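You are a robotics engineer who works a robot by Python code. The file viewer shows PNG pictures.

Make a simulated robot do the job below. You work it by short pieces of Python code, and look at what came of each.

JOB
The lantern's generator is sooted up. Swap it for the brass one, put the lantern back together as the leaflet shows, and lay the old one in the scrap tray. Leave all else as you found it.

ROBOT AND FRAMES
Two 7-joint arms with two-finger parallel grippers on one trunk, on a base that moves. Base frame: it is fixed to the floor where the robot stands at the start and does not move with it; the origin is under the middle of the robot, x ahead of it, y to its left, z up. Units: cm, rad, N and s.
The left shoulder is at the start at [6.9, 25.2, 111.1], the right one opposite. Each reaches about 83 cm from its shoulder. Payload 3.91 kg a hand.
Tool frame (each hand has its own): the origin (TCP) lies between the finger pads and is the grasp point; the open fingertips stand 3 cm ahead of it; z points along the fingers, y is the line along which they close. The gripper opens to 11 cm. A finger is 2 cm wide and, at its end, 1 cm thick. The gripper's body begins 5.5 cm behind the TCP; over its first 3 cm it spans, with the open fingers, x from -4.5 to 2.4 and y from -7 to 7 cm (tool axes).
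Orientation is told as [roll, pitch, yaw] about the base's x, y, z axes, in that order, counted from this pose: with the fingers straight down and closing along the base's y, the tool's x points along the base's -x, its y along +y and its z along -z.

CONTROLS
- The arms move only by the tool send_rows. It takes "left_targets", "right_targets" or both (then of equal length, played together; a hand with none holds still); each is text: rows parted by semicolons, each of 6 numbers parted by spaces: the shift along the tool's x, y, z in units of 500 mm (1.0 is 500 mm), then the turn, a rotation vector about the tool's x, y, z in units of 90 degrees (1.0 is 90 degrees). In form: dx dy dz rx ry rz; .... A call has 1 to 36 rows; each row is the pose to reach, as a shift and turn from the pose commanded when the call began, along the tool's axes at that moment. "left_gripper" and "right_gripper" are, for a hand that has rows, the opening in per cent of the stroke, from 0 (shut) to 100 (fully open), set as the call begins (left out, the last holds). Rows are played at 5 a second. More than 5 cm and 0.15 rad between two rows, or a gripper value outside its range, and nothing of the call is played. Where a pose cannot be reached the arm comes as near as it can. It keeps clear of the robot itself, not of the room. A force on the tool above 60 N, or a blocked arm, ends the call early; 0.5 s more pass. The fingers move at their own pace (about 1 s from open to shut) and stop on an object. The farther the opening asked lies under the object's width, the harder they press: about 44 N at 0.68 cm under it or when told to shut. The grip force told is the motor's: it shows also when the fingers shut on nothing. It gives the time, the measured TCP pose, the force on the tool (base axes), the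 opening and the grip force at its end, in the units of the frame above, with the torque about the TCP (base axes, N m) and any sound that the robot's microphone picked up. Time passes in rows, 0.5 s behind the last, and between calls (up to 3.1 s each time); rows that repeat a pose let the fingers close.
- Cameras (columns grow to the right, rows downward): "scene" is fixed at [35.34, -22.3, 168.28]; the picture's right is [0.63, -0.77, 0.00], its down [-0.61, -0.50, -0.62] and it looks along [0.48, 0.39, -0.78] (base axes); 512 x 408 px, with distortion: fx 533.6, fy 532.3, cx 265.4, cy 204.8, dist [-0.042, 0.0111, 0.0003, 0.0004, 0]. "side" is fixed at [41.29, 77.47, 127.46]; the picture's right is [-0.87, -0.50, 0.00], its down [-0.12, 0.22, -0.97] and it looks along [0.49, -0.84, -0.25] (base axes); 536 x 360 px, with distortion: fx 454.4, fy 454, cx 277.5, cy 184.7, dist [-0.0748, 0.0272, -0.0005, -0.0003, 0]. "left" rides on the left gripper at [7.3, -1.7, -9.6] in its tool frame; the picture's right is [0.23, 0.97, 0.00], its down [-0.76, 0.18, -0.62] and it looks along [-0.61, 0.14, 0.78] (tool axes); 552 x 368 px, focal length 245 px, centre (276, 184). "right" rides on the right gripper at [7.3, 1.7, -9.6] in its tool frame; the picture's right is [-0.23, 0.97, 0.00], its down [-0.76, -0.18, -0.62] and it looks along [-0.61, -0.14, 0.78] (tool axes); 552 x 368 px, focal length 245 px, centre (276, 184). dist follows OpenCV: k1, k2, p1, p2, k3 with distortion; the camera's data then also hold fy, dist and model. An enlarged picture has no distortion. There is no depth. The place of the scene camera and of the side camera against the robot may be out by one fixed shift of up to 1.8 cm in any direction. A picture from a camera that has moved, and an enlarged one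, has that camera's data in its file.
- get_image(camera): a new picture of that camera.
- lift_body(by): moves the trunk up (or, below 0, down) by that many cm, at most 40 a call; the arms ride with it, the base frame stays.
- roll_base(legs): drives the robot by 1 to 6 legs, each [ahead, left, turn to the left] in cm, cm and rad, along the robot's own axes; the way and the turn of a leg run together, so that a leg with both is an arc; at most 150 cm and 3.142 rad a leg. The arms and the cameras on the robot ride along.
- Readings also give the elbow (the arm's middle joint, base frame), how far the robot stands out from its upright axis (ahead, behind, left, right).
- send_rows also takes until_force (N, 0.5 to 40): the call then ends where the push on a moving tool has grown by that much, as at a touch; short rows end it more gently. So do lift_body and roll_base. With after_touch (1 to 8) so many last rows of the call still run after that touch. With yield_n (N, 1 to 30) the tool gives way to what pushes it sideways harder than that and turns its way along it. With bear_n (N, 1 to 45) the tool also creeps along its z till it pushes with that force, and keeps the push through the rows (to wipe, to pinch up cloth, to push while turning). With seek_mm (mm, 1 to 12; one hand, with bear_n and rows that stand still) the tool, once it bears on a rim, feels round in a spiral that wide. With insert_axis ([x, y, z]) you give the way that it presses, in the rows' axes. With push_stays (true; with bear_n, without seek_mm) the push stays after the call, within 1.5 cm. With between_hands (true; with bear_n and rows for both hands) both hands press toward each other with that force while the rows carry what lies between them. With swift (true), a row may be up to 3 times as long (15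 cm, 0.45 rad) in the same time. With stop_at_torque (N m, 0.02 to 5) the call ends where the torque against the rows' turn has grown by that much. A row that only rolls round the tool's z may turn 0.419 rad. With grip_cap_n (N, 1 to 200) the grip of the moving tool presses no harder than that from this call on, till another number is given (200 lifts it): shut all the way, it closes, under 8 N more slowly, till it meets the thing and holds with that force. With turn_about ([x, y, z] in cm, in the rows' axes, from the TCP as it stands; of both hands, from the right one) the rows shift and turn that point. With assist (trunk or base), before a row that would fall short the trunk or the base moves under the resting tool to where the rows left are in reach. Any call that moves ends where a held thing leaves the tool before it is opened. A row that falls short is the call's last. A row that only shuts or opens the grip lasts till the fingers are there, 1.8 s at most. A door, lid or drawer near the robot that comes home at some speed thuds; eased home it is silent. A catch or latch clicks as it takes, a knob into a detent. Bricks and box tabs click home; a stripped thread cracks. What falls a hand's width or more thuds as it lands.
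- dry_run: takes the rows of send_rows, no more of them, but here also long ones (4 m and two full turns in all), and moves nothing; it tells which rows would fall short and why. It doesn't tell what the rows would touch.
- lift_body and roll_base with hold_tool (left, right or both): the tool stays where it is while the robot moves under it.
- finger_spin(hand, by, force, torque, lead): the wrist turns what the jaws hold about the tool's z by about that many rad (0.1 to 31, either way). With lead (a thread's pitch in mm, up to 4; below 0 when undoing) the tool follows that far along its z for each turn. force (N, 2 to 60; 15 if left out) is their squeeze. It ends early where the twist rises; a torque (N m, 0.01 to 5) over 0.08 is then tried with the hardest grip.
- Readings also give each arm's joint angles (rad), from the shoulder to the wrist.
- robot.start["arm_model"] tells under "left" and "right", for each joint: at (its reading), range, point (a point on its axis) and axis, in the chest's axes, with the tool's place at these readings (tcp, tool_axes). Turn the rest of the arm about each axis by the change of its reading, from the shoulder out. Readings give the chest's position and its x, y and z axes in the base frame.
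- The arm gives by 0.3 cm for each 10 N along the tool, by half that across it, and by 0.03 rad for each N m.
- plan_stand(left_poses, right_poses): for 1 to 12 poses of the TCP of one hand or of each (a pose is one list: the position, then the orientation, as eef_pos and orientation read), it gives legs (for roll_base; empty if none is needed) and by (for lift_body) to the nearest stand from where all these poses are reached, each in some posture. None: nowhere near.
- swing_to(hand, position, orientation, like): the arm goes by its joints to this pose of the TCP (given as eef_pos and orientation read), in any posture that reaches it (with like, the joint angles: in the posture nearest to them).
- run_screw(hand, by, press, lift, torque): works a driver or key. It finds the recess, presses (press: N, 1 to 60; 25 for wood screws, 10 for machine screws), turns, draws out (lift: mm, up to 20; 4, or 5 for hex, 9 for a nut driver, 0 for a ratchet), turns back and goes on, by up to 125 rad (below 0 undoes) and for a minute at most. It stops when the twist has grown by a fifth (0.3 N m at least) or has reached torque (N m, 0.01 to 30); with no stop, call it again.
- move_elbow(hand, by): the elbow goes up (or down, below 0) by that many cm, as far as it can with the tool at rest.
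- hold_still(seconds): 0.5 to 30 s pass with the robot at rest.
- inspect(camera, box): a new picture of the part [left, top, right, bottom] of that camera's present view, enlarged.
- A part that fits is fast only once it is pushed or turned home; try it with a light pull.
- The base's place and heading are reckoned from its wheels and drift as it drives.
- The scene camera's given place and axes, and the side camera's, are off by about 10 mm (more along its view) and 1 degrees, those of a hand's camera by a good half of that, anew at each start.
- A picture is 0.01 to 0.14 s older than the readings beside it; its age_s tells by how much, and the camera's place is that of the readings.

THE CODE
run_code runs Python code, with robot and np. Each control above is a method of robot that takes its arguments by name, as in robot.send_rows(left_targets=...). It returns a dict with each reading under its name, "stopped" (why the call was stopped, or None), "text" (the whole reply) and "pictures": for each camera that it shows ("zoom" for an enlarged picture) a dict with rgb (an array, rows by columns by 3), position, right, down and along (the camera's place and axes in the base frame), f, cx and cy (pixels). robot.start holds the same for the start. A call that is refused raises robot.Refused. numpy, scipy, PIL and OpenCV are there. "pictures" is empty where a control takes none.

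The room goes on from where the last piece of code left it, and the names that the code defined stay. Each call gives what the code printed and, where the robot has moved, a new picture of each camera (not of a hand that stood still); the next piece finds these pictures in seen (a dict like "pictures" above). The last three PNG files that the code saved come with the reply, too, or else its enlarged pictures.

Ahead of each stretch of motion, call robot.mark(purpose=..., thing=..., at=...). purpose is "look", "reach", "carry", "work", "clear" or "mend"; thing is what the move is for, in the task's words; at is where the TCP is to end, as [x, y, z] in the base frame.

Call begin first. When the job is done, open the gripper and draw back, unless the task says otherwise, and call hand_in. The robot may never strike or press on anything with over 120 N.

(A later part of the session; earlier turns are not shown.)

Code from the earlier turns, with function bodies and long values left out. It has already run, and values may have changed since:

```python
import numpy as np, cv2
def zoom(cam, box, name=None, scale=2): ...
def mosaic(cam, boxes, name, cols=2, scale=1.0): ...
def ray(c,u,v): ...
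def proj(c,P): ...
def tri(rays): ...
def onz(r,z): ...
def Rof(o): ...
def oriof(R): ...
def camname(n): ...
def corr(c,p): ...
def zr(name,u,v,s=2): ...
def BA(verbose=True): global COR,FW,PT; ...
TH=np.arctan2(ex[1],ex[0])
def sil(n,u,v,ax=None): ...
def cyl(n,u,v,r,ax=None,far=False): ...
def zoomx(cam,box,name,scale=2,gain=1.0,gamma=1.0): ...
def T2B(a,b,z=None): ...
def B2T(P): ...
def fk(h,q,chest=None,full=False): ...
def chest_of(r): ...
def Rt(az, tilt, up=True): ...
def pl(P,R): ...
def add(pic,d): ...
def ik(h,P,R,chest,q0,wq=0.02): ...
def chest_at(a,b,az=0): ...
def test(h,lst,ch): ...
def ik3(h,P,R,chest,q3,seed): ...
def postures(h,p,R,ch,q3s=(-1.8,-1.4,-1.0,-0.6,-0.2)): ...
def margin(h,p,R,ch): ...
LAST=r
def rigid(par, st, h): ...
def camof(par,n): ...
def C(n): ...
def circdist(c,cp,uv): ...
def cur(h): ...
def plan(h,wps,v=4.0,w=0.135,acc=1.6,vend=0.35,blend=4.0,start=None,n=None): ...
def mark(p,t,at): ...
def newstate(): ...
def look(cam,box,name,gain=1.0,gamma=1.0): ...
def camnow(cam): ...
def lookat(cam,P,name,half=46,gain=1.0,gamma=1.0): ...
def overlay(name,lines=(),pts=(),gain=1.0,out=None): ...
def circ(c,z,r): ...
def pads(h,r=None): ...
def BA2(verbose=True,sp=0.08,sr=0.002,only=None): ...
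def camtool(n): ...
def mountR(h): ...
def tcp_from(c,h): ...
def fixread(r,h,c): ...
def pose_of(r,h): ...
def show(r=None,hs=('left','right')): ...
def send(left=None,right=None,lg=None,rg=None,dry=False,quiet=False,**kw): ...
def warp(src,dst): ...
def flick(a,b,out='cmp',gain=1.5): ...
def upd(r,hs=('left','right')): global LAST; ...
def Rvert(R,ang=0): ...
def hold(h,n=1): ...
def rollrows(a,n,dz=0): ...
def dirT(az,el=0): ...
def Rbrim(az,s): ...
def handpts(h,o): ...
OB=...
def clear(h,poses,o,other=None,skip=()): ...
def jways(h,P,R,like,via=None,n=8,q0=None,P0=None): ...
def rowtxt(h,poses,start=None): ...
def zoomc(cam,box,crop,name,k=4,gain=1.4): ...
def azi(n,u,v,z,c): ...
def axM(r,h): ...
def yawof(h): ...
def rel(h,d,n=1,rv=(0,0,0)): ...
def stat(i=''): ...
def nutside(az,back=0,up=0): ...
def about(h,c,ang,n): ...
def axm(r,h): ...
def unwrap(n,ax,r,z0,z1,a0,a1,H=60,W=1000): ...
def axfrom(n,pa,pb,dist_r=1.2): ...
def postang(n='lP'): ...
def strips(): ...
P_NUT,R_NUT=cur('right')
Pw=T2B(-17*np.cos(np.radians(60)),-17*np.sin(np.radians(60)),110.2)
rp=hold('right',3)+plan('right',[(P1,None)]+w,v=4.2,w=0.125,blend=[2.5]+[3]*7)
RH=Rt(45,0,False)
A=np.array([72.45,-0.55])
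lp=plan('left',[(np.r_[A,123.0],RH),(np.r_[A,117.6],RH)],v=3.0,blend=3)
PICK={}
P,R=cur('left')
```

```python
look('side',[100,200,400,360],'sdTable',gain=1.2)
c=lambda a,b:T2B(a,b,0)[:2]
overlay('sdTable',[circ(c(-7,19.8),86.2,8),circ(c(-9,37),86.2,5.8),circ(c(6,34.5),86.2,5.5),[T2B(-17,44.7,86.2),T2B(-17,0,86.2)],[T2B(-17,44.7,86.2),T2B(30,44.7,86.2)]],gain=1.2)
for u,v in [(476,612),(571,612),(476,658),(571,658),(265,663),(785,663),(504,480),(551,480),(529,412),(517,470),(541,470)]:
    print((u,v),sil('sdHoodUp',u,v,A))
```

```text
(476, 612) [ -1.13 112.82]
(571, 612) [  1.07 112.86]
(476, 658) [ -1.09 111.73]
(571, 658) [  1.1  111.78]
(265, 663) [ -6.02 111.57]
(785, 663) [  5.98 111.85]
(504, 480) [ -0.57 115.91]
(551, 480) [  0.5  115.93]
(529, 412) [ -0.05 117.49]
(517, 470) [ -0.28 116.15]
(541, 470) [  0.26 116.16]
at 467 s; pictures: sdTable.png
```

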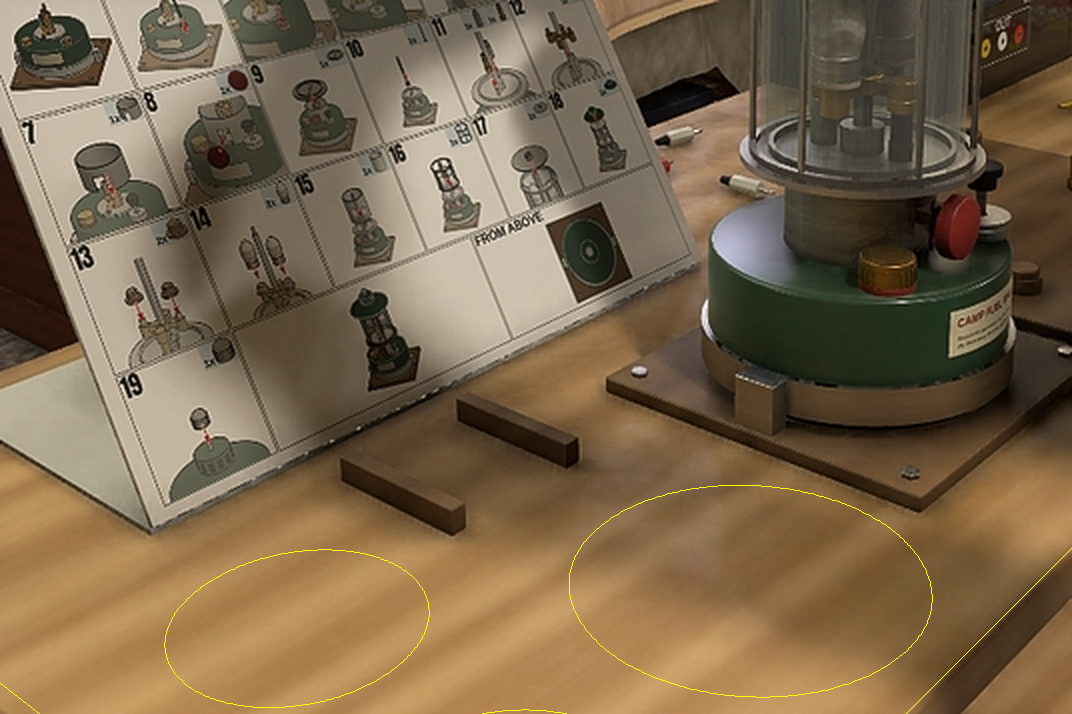

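```python
for k in ('hood','crown'): OB.pop(k,None)
OB['shield']=(0,0,6.0,111.4,111.75); OB['boss']=(0,0,1.1,111.7,112.85)
P,R=cur('left')
PH=T2B(-7,20.3,92.3)
mark('carry','hood',PH)
lp=plan('left',[(T2B(-6.7,19.5,124.5),RH),(PH+[0,0,1.0],RH)],v=4.2,blend=9)
# hood brim clearance to the lantern along the way
for p,_ in lp[::2]: t=B2T(p); print(np.round(t,1),'brim z %.1f, radial gap %.1f'%(t[2]-6.1,np.hypot(t[0],t[1])-8))
send(left=lp)
upd(robot.send_rows(left_targets=rel('left',[0,0,-1.8],8),until_force=2.5)); show(hs=['left'])
look('side',[100,200,400,360],'sdTable',gain=1.2)
```

```text
[ -0.5   1.  125.7] brim z 119.6, radial gap -6.9
[ -2.5   7.  125.3] brim z 119.2, radial gap -0.6
[ -4.9  14.2 124.4] brim z 118.3, radial gap 7.0
[ -6.4  18.6 120.7] brim z 114.6, radial gap 11.7
[ -6.8  19.8 113.7] brim z 107.6, radial gap 12.9
[ -6.9  20.  105.6] brim z 99.5, radial gap 13.1
[-7.  20.2 98.2] brim z 92.1, radial gap 13.3
[-7.  20.3 94.1] brim z 88.0, radial gap 13.5
t 470.4 stopped: None chest [24.05, -0.58, 124.24] base [23.78, -0.11, -0.16]
left T [-6.89 20.3  93.15] B [68.9  20.57 93.15] z [-0.006, 0.002, -1.0] y [-0.581, 0.814, 0.005] F [0.3, 0.3, -1.2] M [-0.02, 0.0, 0.01] open 5.48 grip 22.4 q [ 1.89  0.95 -2.06  1.95 -1.67  1.17 -1.34]
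t 472.4 stopped: stopped in row 8 (left hand): the force on the tool changed by as much as was asked; the commanded pose now lies on the row's line, as far along as the tool got chest [24.03, -0.57, 124.24] base [23.78, -0.1, -0.16]
left T [-6.81 20.37 92.  ] B [68.99 20.62 92.  ] z [-0.006, 0.001, -1.0] y [-0.583, 0.812, 0.004] F [0.2, 0.7, 0.8] M [-0.03, -0.07, 0.02] open 5.48 grip 22.8 q [ 1.86  0.93 -2.06  1.94 -1.69  1.15 -1.34]
["stopped in row 8 (left hand): the force on the tool changed by as much as was asked; the commanded pose now lies on the row's line, as far along as the tool got"]
at 472 s; pictures: scene, left, side, sdTable.png
```

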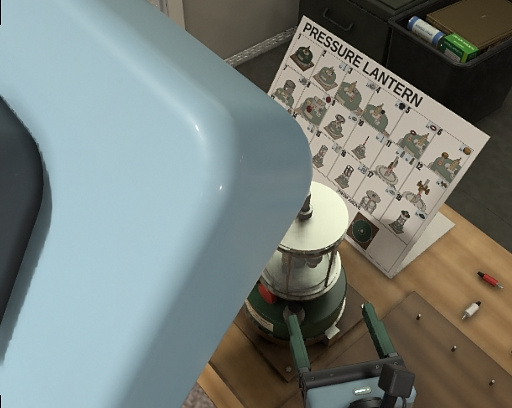

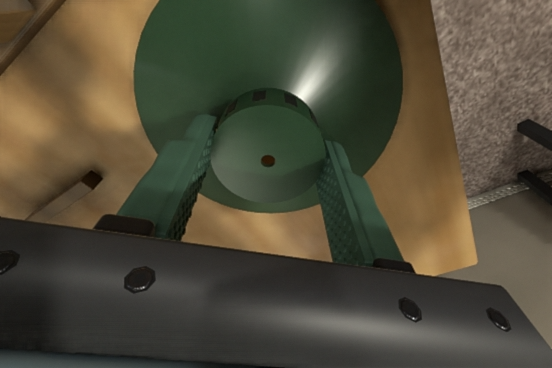

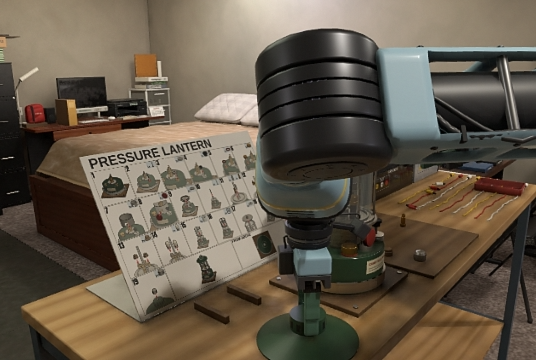

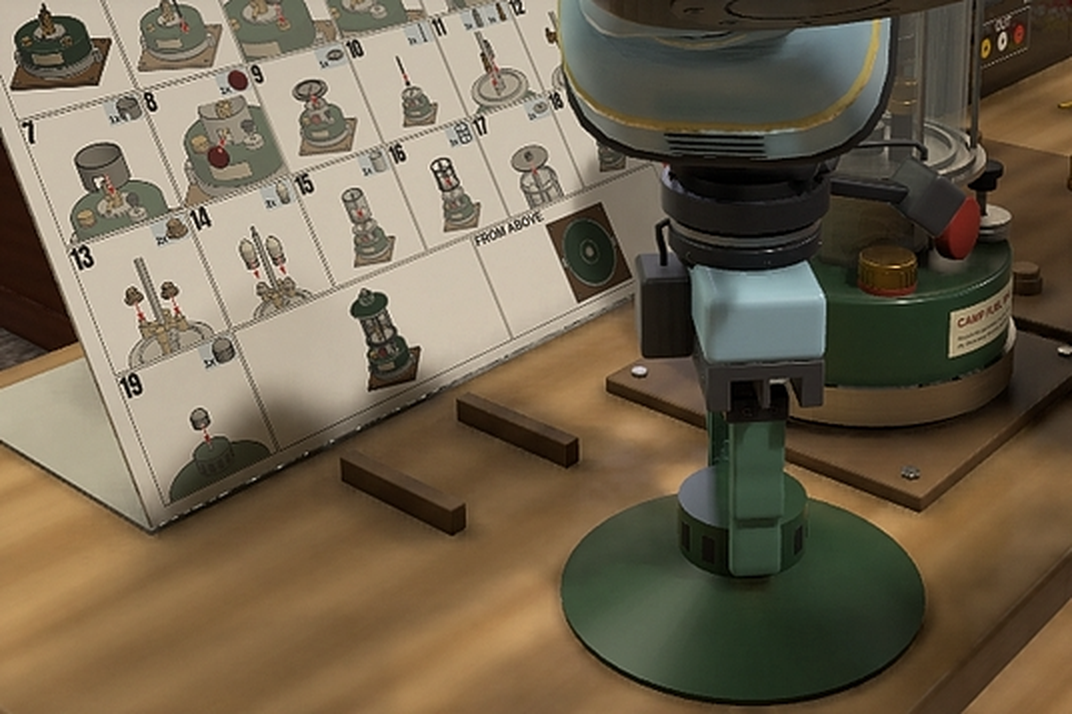

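```python
PUT={'nut':(P_NUT,R_NUT)}
PUT['hood']=cur('left'); RAW={}
RAW['hoodput']=(LAST['left_eef_pos'],LAST['left_orientation'])
lookat('left',cur('left')[0]+[0,0,-1.7],'lHoodPut',half=90)
OB['hoodT']=(-6.85,20.35,8,86,88.4); OB['crownT']=(-6.85,20.35,2.8,88.4,90.6)
P,R=cur('left'); AL=np.array([72.47,-0.55])
lp=hold('left',3)+plan('left',[(P+[0,0,8],None),(T2B(-5,15,123),RH),(np.r_[AL,123.0],RH),(np.r_[AL,115.1],RH)],v=4.2,blend=[3,7,3.5])
clear('left',lp,7.2,[cur('right')]); print(len(lp))
mark('reach','heat shield',np.r_[AL,115.1])
send(left=lp,lg=65)
lookat('left',np.r_[A,113],'lSh0',half=70)
look('side',[299,101,391,163],'sdSh0',gain=1.3)
overlay('lSh0',pads('left')+[circ(A,112.85,1.1)],[np.r_[A,117.5]],gain=1.0)
```

```text
{'cage': (1.6, 19), 'globe': (0.7, 19), 'tank': (5.8, 2), 'post': (2.6, 14), 'shield': (0.3, 19), 'boss': (2.6, 18), 'hoodT': (0.6, 2), 'crownT': (0.9, 0), 'table': (2.3, 2)}
20
t 477.1 stopped: None chest [23.81, -0.57, 124.32] base [23.78, -0.11, -0.16]
left T [ -0.06  -0.07 115.15] B [ 72.39  -0.63 115.15] z [0.006, 0.003, -1.0] y [-0.584, 0.812, -0.001] F [-0.2, 0.1, 0.0] M [-0.02, 0.01, 0.0] open 7.19 grip 0.1 q [ 2.17  0.36 -1.8   1.55 -1.22  1.5  -1.23]
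at 477 s; pictures: scene, left, side, lHoodPut.png, sdSh0.png, lSh0.png
```

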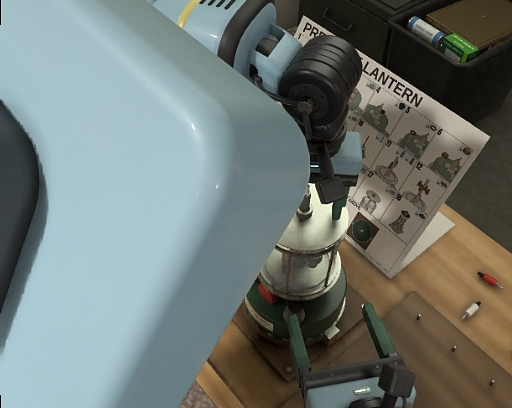

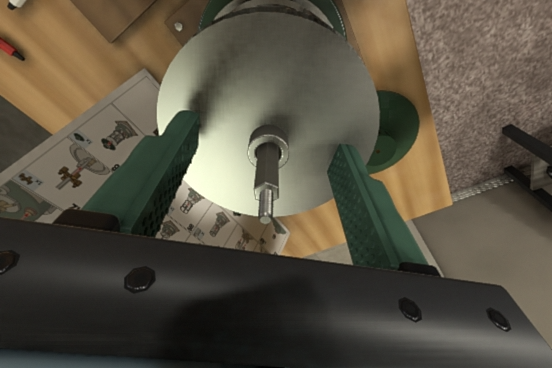

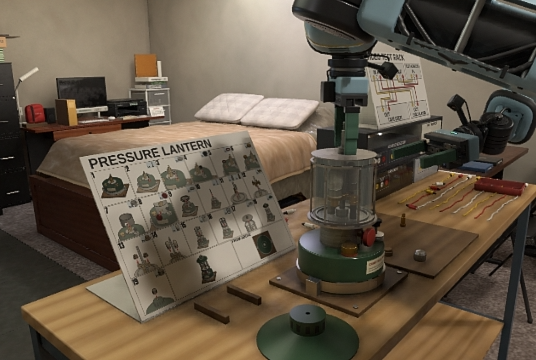

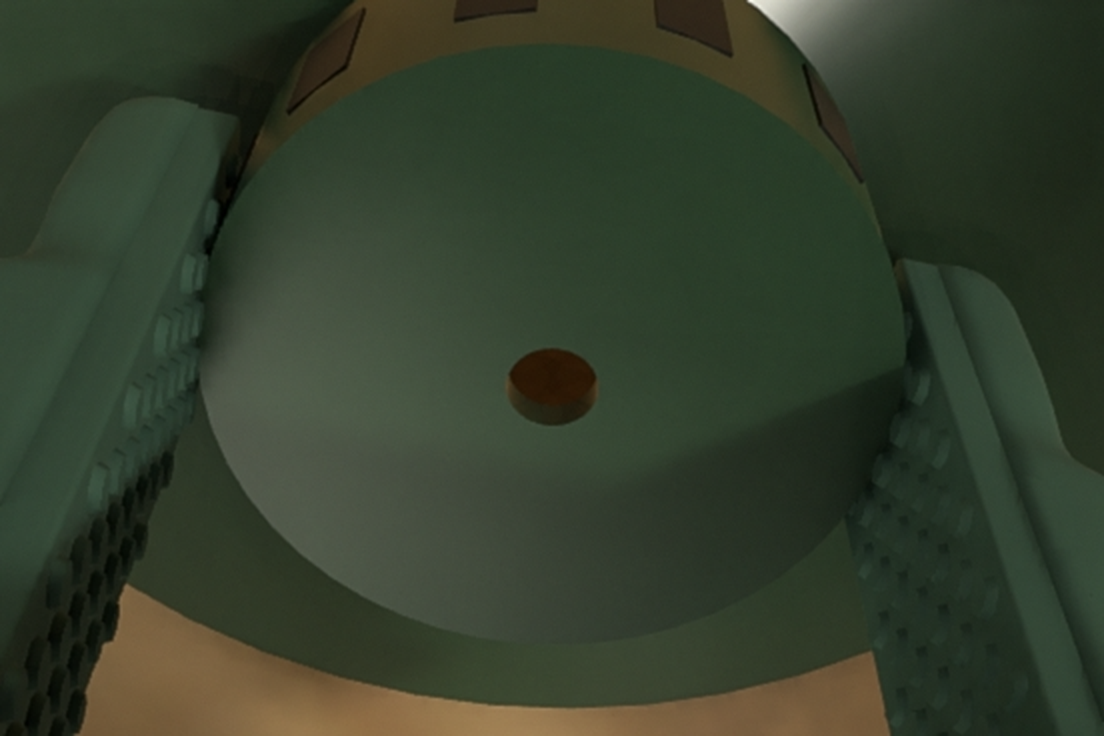

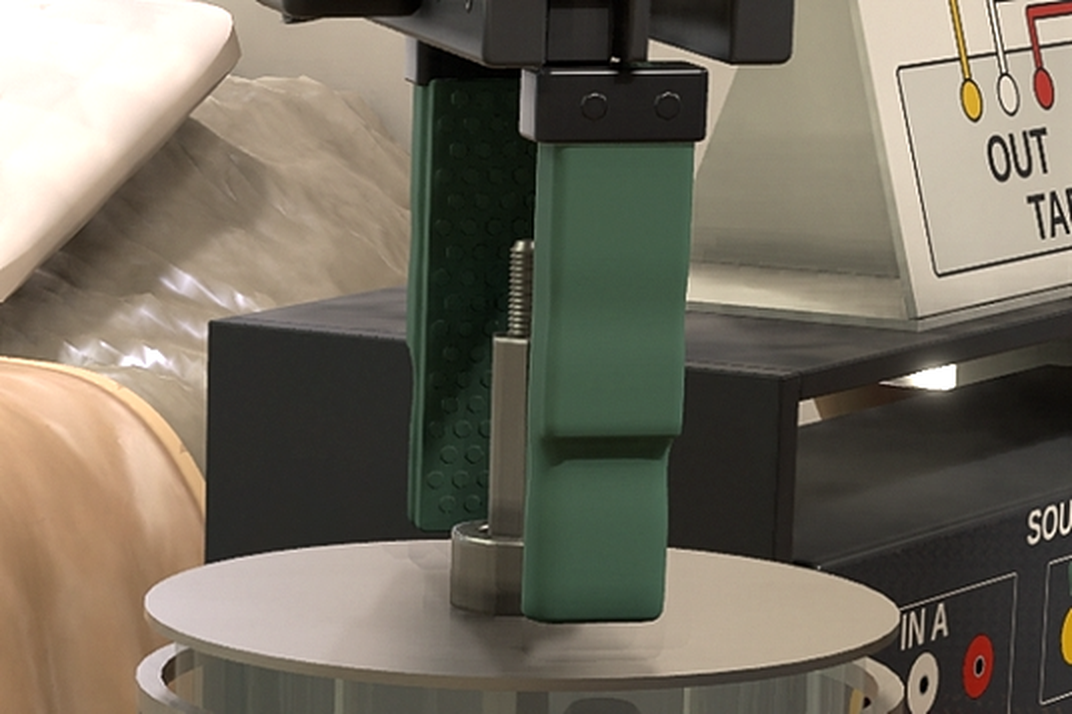

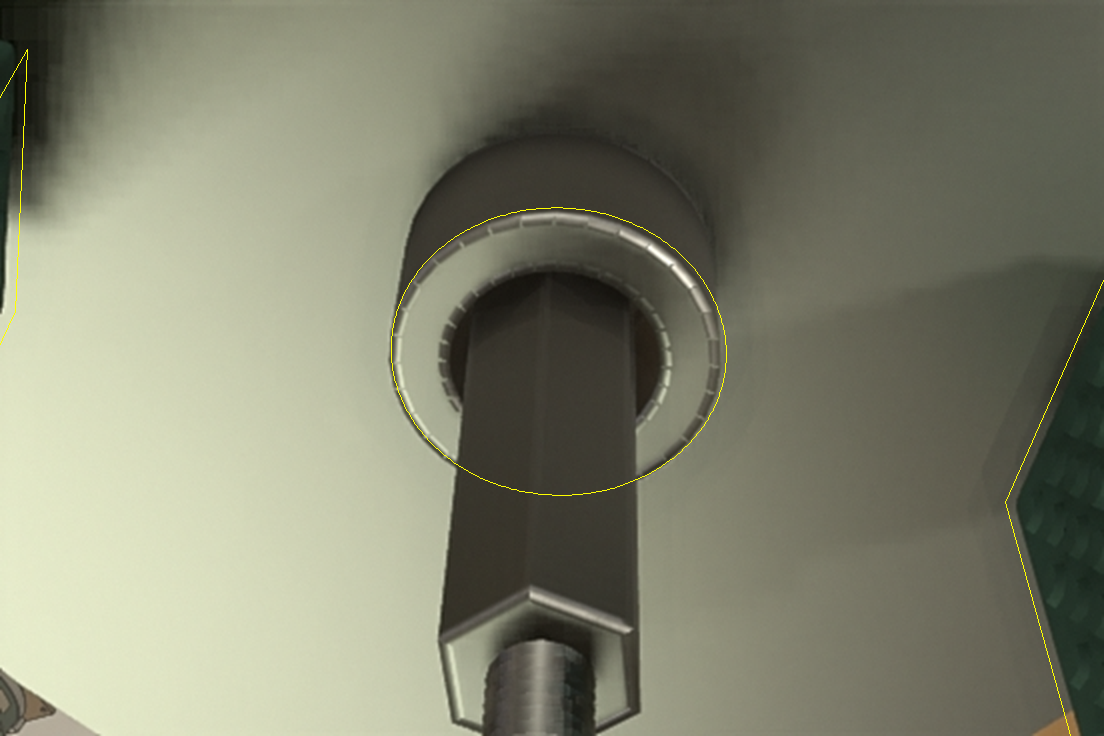

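```python
mark('reach','heat shield',cur('left')[0])
upd(robot.send_rows(left_targets='0 0 0 0 0 0',left_gripper=0,grip_cap_n=25)); show(hs=['left'])
PICK['shield']=cur('left'); RAW['shield']=(LAST['left_eef_pos'],LAST['left_orientation']); print(RAW['shield'])
look('left',[196,95,356,235],'lSh1')
look('side',[299,130,391,192],'sdSh1',gain=1.7)
```

```text
t 479.8 stopped: None chest [23.81, -0.57, 124.31] base [23.78, -0.11, -0.16]
left T [ -0.1   -0.06 115.1 ] B [ 72.36  -0.62 115.1 ] z [0.0, -0.005, -1.0] y [-0.582, 0.813, -0.004] F [-0.5, 0.0, -0.2] M [0.0, 0.01, -0.01] open 2.11 grip 25.5 q [ 2.17  0.37 -1.8   1.54 -1.22  1.5  -1.23]
['left_mean force: [-0.13, 0.17, -0.02]', 'right_mean force: [-0.05, -0.04, 0.04]']
([72.355, -0.616, 115.096], [-0.003, 0.002, 0.62])
at 480 s; pictures: scene, left, side, lSh1.png, sdSh1.png
```

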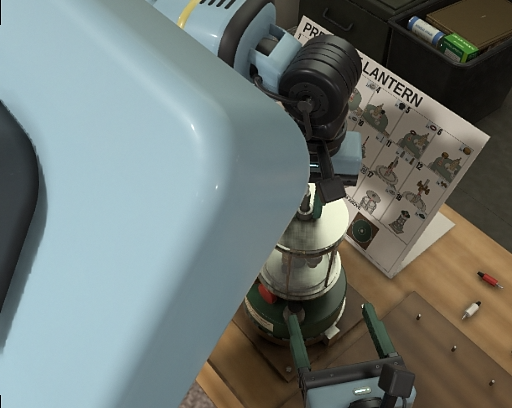

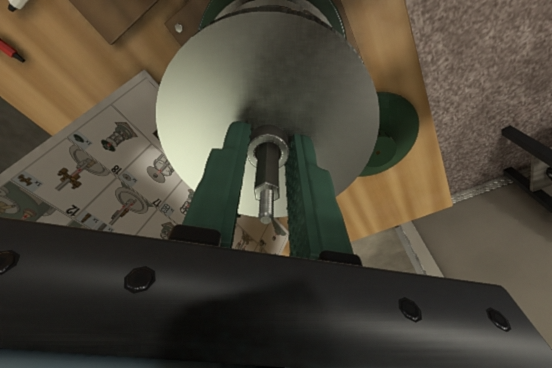

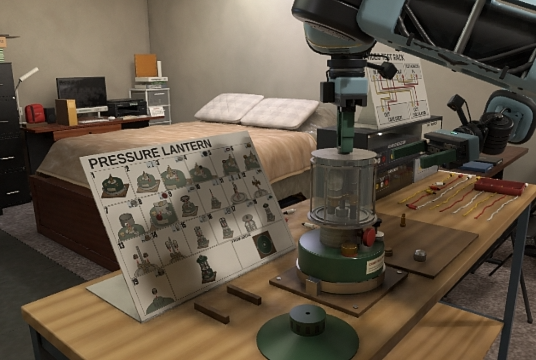

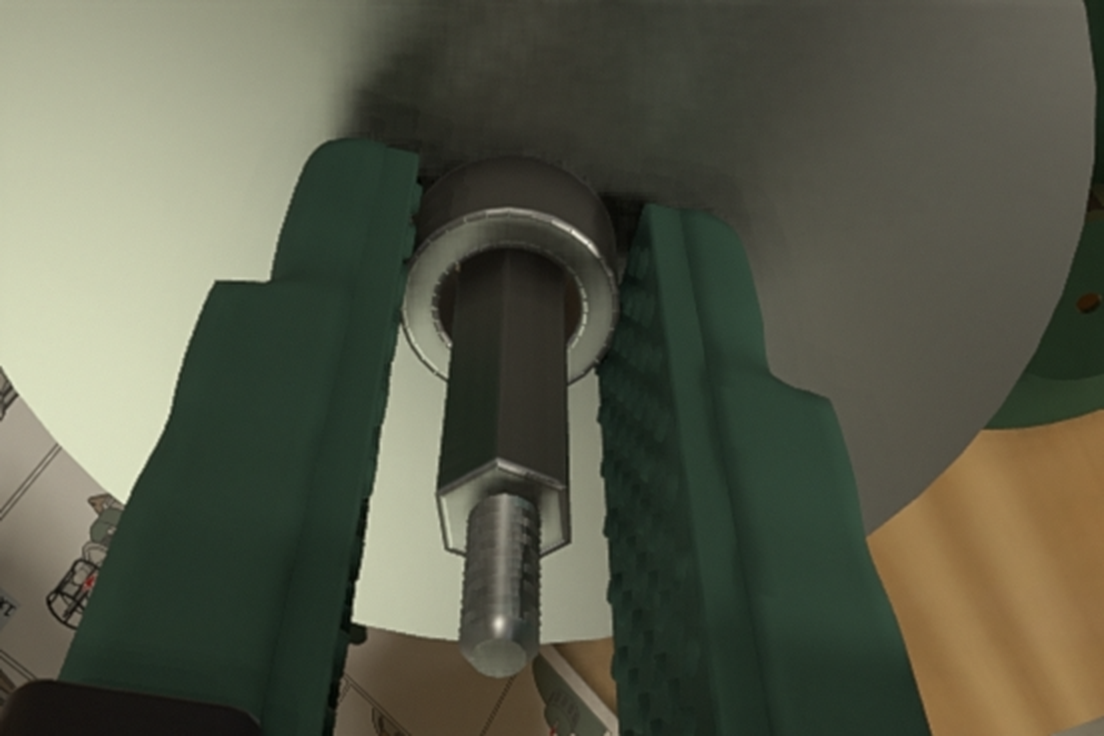

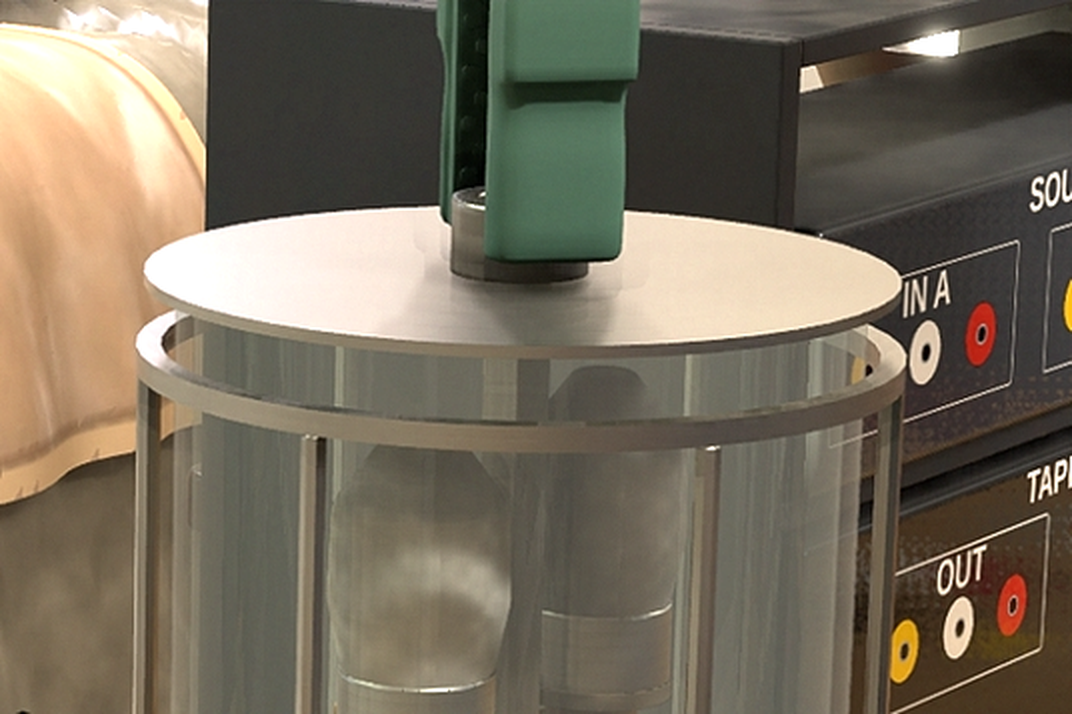

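```python
for k in ('shield','boss'): OB.pop(k,None)
P,R=cur('left'); PS=T2B(-8.5,36.8,89.6)
mark('carry','heat shield',PS)
lp=plan('left',[(P+[0,0,10.3],None),(T2B(-7,30,122),None),(T2B(-8.5,36.8,104),None),(PS+[0,0,1.6],None)],v=4.2,acc=1.0,blend=[2.6,10,5])
for p,_ in lp: print(np.round(B2T(p),1),end=' ')
send(left=lp,dry=True)
send(left=lp)
look('side',[60,200,300,360],'sdTable',gain=1.2)
```

```text
[ -0.1  -0.1 115.9] [ -0.1  -0.1 117.6] [ -0.1  -0.1 120.3] [ -0.1   0.  123.8] [ -0.7   2.4 125.1] [ -1.6   6.3 124.7] [ -2.5  10.3 124.2] [ -3.4  14.2 123.8] [ -4.3  18.1 123.3] [ -5.2  22.  122.9] [ -6.   25.5 121.8] [ -6.6  28.4 120.1] [ -7.2  30.9 117.6] [ -7.6  32.8 114.5] [ -7.9  34.2 110.8] [ -8.2  35.6 107. ] [ -8.4  36.5 103.2] [-8.5 36.8 99.9] [-8.5 36.8 97. ] [-8.5 36.8 94.7] [-8.5 36.8 93. ] [-8.5 36.8 91.8] [-8.5 36.8 91.2] dry 23 every row is in reach
t 484.7 stopped: None chest [23.79, -0.56, 124.35] base [23.78, -0.11, -0.16]
left T [-8.52 37.09 91.3 ] B [69.97 37.4  91.3 ] z [-0.0, -0.002, -1.0] y [-0.583, 0.813, -0.001] F [-0.1, -0.3, -0.1] M [0.03, 0.02, 0.0] open 2.11 grip 25.6 q [ 1.87  1.29 -2.09  1.81 -1.66  1.14 -1.83]
at 485 s; pictures: scene, left, side, sdTable.png
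```

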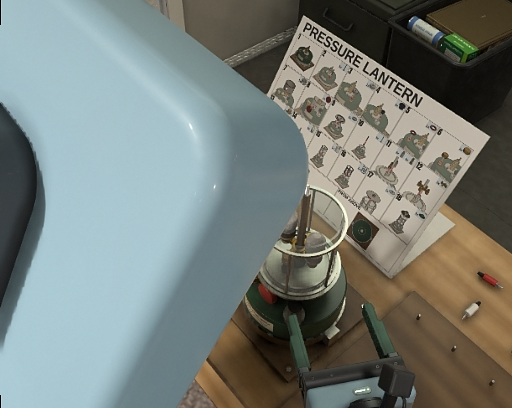

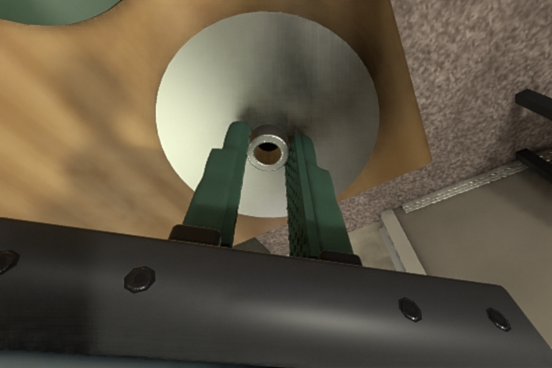

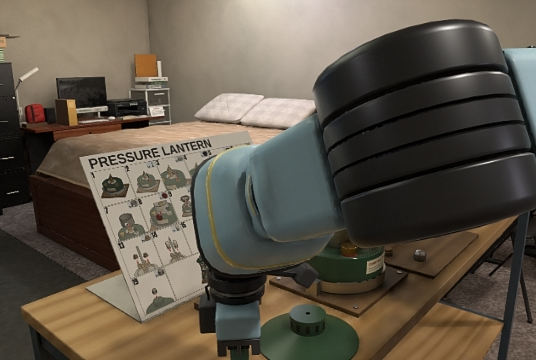

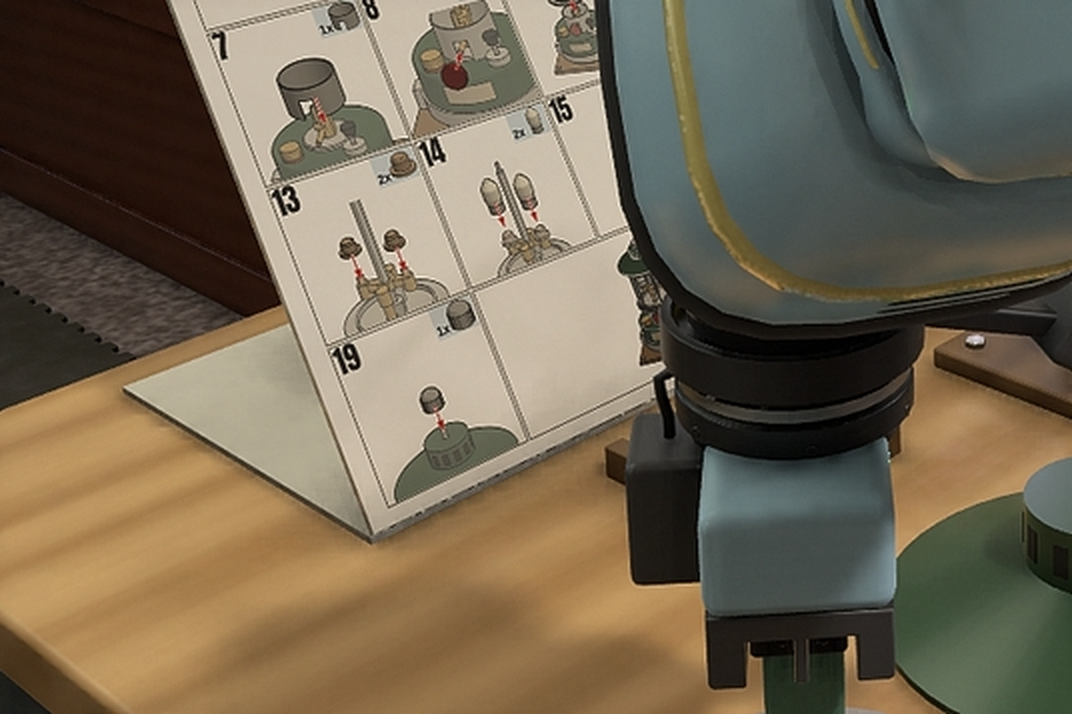

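```python
upd(robot.send_rows(left_targets=rel('left',[0,0,-2.4],9),until_force=2.0)); show(hs=['left'])
if LAST['stopped']:
    PUT['shield']=cur('left'); RAW['shieldput']=(LAST['left_eef_pos'],LAST['left_orientation'])
    look('left',[196,95,356,235],'lShPut')
    P,R=cur('left'); t=B2T(P); OB['shieldT']=(t[0],t[1],6,86,86.3); OB['bossT']=(t[0],t[1],1.1,86,87.4)
    PLW=T2B(-4,22,124)
    mark('clear','heat shield',PLW)
    lp=hold('left',2)+plan('left',[(P+[0,0,9],None),(PLW,RH)],v=4.2,blend=4)
    send(left=lp,lg=35)
    look('side',[295,135,395,235],'sdCage0',gain=1.5)
    look('right',[186,40,386,200],'rCage0',gain=1.5)
```

```text
t 486.9 stopped: stopped in row 9 (left hand): the force on the tool changed by as much as was asked; the commanded pose now lies on the row's line, as far along as the tool got chest [23.78, -0.57, 124.35] base [23.78, -0.11, -0.16]
left T [-8.6  36.96 89.66] B [69.87 37.29 89.66] z [0.002, -0.001, -1.0] y [-0.583, 0.813, -0.002] F [-0.1, 0.6, -0.2] M [0.0, 0.01, -0.01] open 2.11 grip 25.0 q [ 1.83  1.27 -2.09  1.78 -1.67  1.09 -1.82]
["stopped in row 9 (left hand): the force on the tool changed by as much as was asked; the commanded pose now lies on the row's line, as far along as the tool got"]
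t 490.7 stopped: None chest [23.66, -0.53, 124.5] base [23.78, -0.11, -0.16]
left T [ -3.98  21.92 123.92] B [ 72.03  21.7  123.92] z [-0.002, -0.003, -1.0] y [-0.589, 0.808, -0.001] F [-0.1, 0.0, -0.2] M [0.01, 0.03, -0.04] open 3.81 grip 0.0 q [ 2.32  0.92 -1.73  1.72 -1.21  1.79 -1.53]
at 491 s; pictures: scene, left, side, lShPut.png, sdCage0.png, rCage0.png
```

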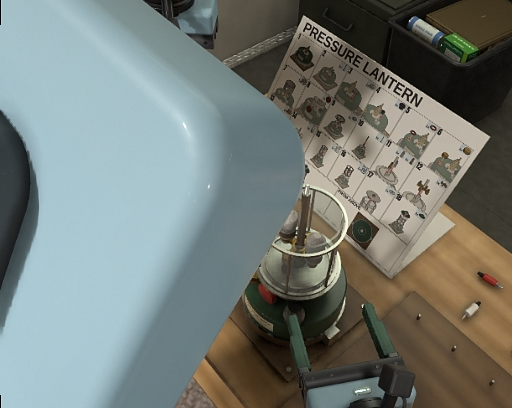

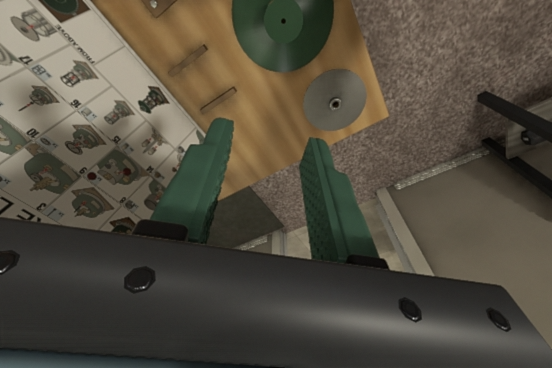

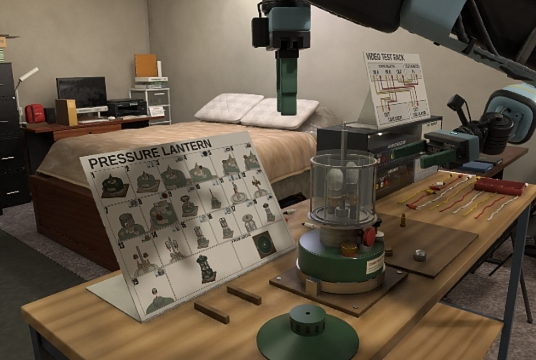

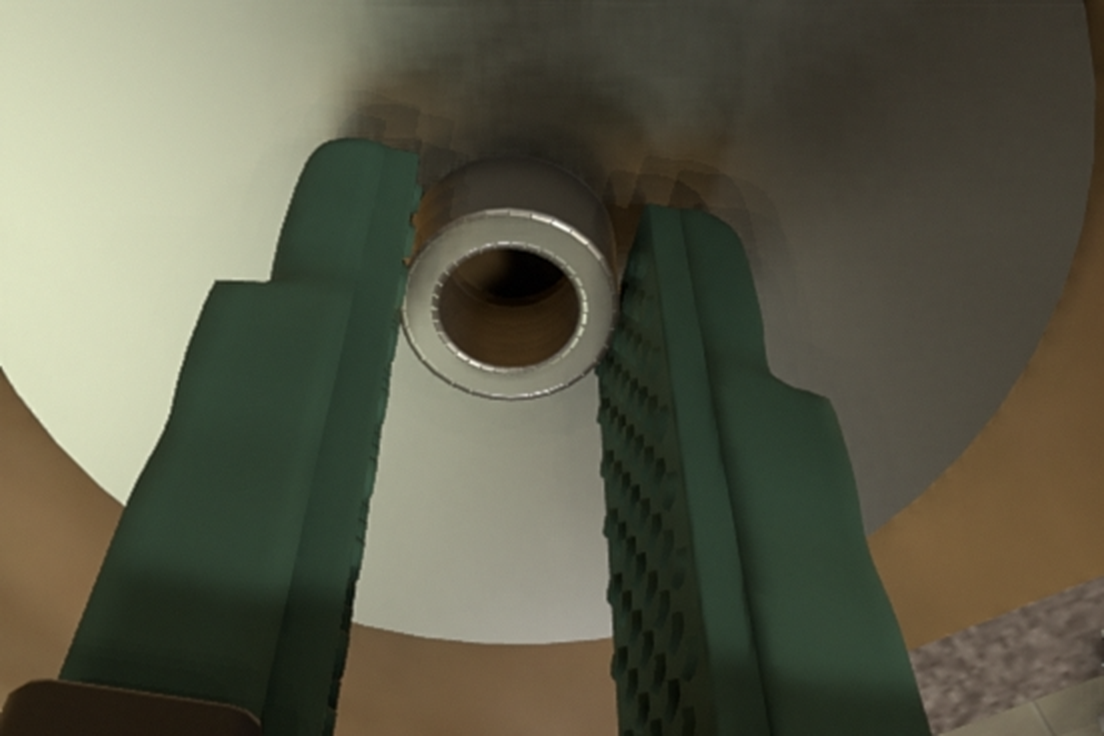

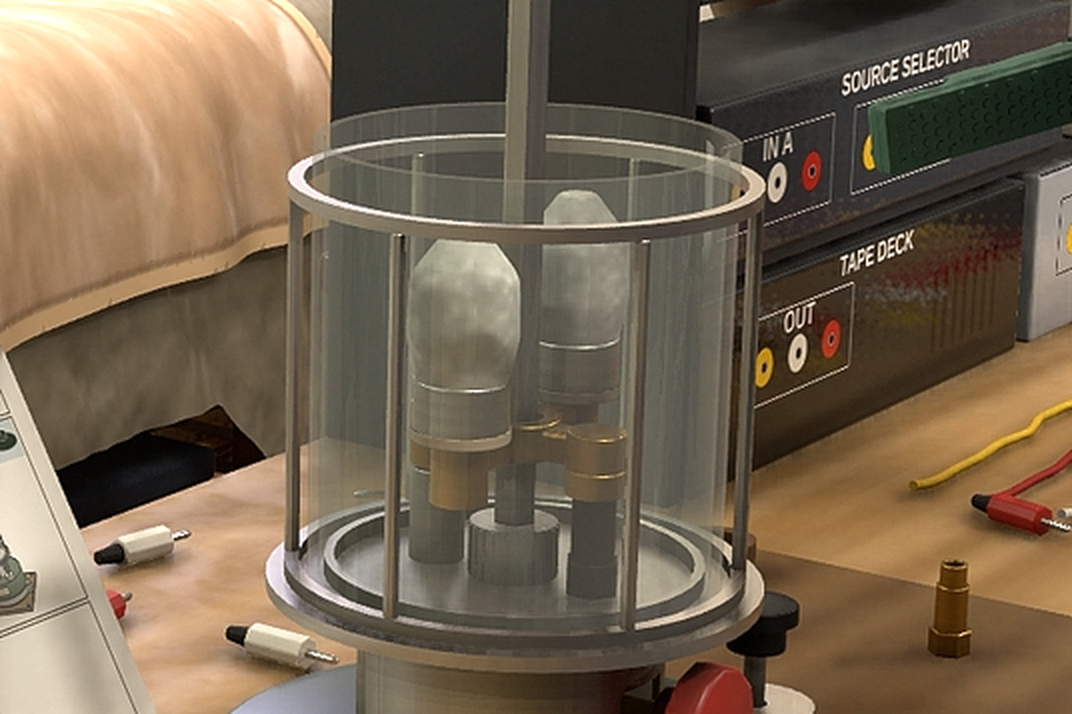

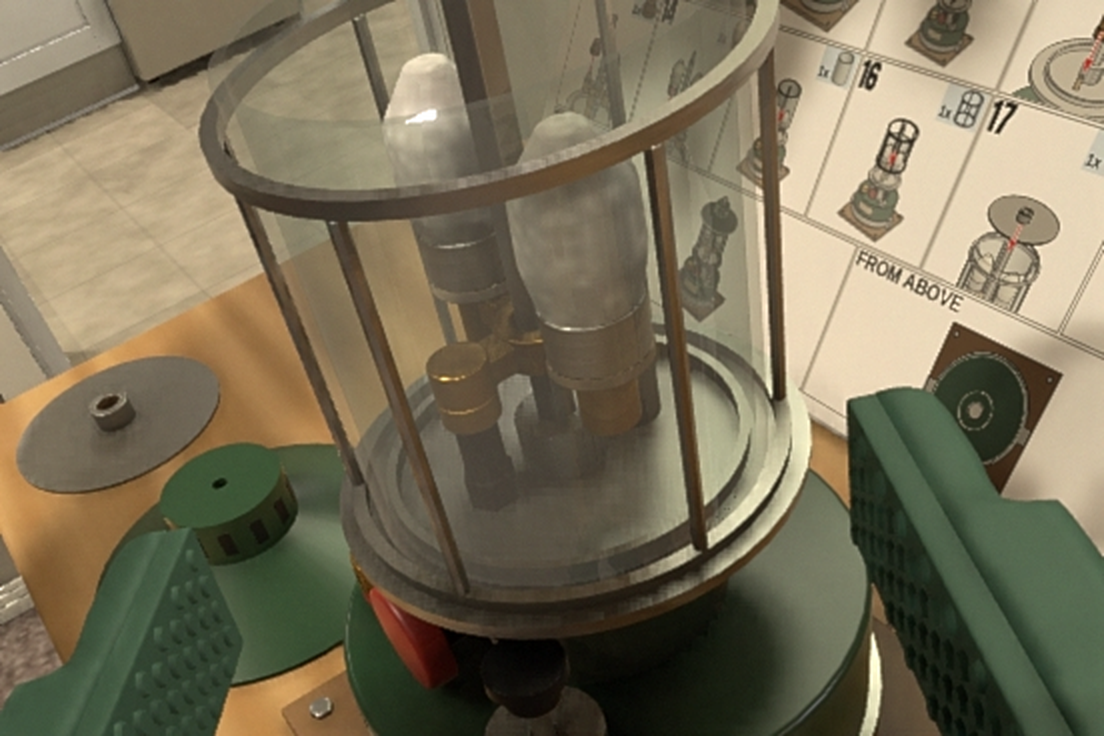

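```python
for n,uv,z in [('A top',(337,222),110.1),('A bot',(462,593),100.05),('B top',(655,147),110.1),('B bot',(700,548),100.05),('L top',(243,203),110.1),('L bot',(356,484),100.05),('R top',(767,55),110.1),('R bot',(779,398),100.05)]:
    r=zr('rCage0',*uv); p=onz(r,z); t=B2T(p); c=cyl('rCage0',*uv,5.9,A)
    print(n,np.round(t,2),'r %.2f ang %.1f'%(np.hypot(*t[:2]),np.degrees(np.arctan2(t[1],t[0]))%360),'| cyl ang %.1f z %.2f'%((c[0]-np.degrees(TH))%360,c[1]))
bars=[[T2B(5.9*np.cos(np.radians(a)),5.9*np.sin(np.radians(a)),z) for z in(100.05,110.1)] for a in range(30,390,60)]
overlay('rCage0',bars+[circ(A,110.55,6.08),circ(A,111.4,5.45),circ(A,99.6,6.55)],gain=1.5,out='o1')
overlay('sdCage0',bars+[circ(A,110.55,6.08),circ(A,111.4,5.45),circ(A,99.6,6.55)],gain=1.5,out='o2')
```

```text
A top [ -5.11  -3.2  110.1 ] r 6.03 ang 212.0 | cyl ang 211.2 z 110.03
A bot [ -5.1   -2.95 100.05] r 5.89 ang 210.0 | cyl ang 210.3 z 100.06
B top [  0.02  -6.07 110.1 ] r 6.07 ang 270.2 | cyl ang 271.6 z 109.99
B bot [  0.1   -5.87 100.05] r 5.87 ang 271.0 | cyl ang 271.0 z 100.06
L top [ -6.03  -0.72 110.1 ] r 6.07 ang 186.8 | cyl ang 182.3 z 109.89
L bot [ -5.16   3.04 100.05] r 5.99 ang 149.5 | cyl ang 181.5 z 102.45
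R top [  3.49  -4.99 110.1 ] r 6.09 ang 305.0 | cyl ang 318.5 z 109.52
R bot [  5.24  -2.82 100.05] r 5.95 ang 331.7 | cyl ang 313.0 z 101.49
at 491 s; pictures: o1.png, o2.png
```

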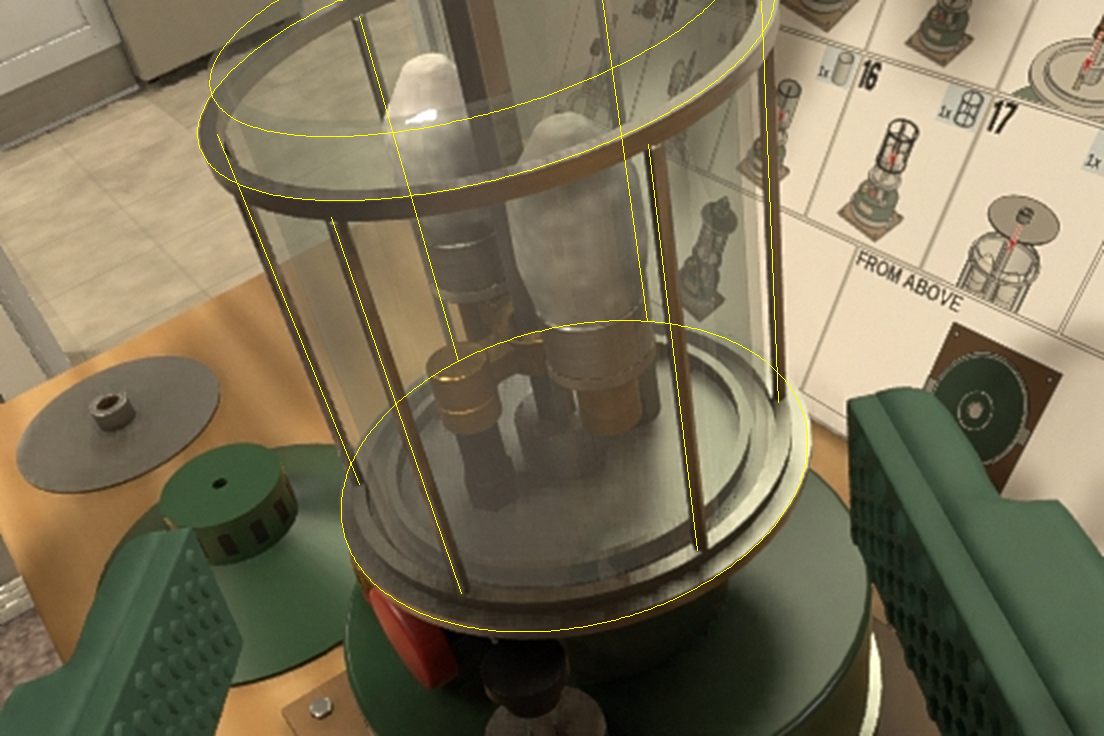

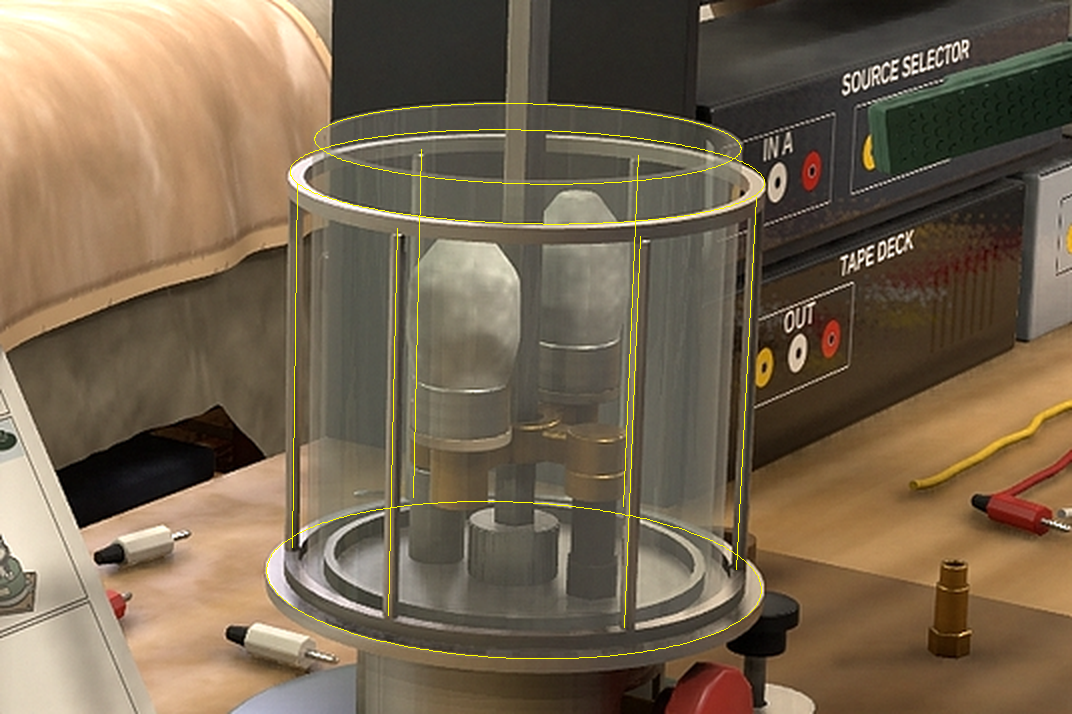

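```python
RC=Rt(60.6,90); dC=RC[:,2]
PC=np.r_[A,108.75]-dC*7.75
mark('reach','cage',PC)
rp=plan('right',[(PC-dC*3,RC),(PC,RC)],v=2.2,acc=0.9,blend=2)
clear('right',rp,8.2,[cur('left')])
send(right=rp)
look('right',[126,40,426,240],'rCage1',gain=1.5)
bars=[[T2B(5.9*np.cos(np.radians(a+.6)),5.9*np.sin(np.radians(a+.6)),z) for z in(100.05,110.1)] for a in range(30,390,60)]
overlay('rCage1',bars+[circ(A,110.55,6.08),circ(A,111.4,5.45)]+pads('right'),gain=1.5,out='o1')
lookat('scene',PC+dC*3,'scCage1',half=50,gain=1.5)
overlay('scCage1',bars+[circ(A,110.55,6.08),circ(A,111.4,5.45)]+pads('right'),gain=1.5,out='o2')
look('side',[320,140,410,200],'sdCage1',gain=1.5)
overlay('sdCage1',bars+pads('right'),gain=1.5,out='o3'); print(LAST['right_eef_pos'],PC)
```

```text
{'cage': (0.2, 6), 'globe': (0.8, 6), 'post': (5.7, 6)}
t 492.5 stopped: None chest [23.83, -0.63, 124.41] base [23.78, -0.11, -0.16]
right T [ -3.85  -6.7  108.8 ] B [ 67.59  -6.57 108.8 ] z [0.626, 0.78, 0.001] y [0.78, -0.626, 0.002] F [-0.1, -0.2, -0.3] M [-0.01, 0.0, 0.02] open 8.27 grip 0.1 q [ 1.57  0.69 -1.82  2.08 -0.89 -0.47 -0.98]
[67.589, -6.567, 108.8] [ 67.62  -6.61 108.75]
at 492 s; pictures: scene, right, side, o2.png, sdCage1.png, o3.png
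```

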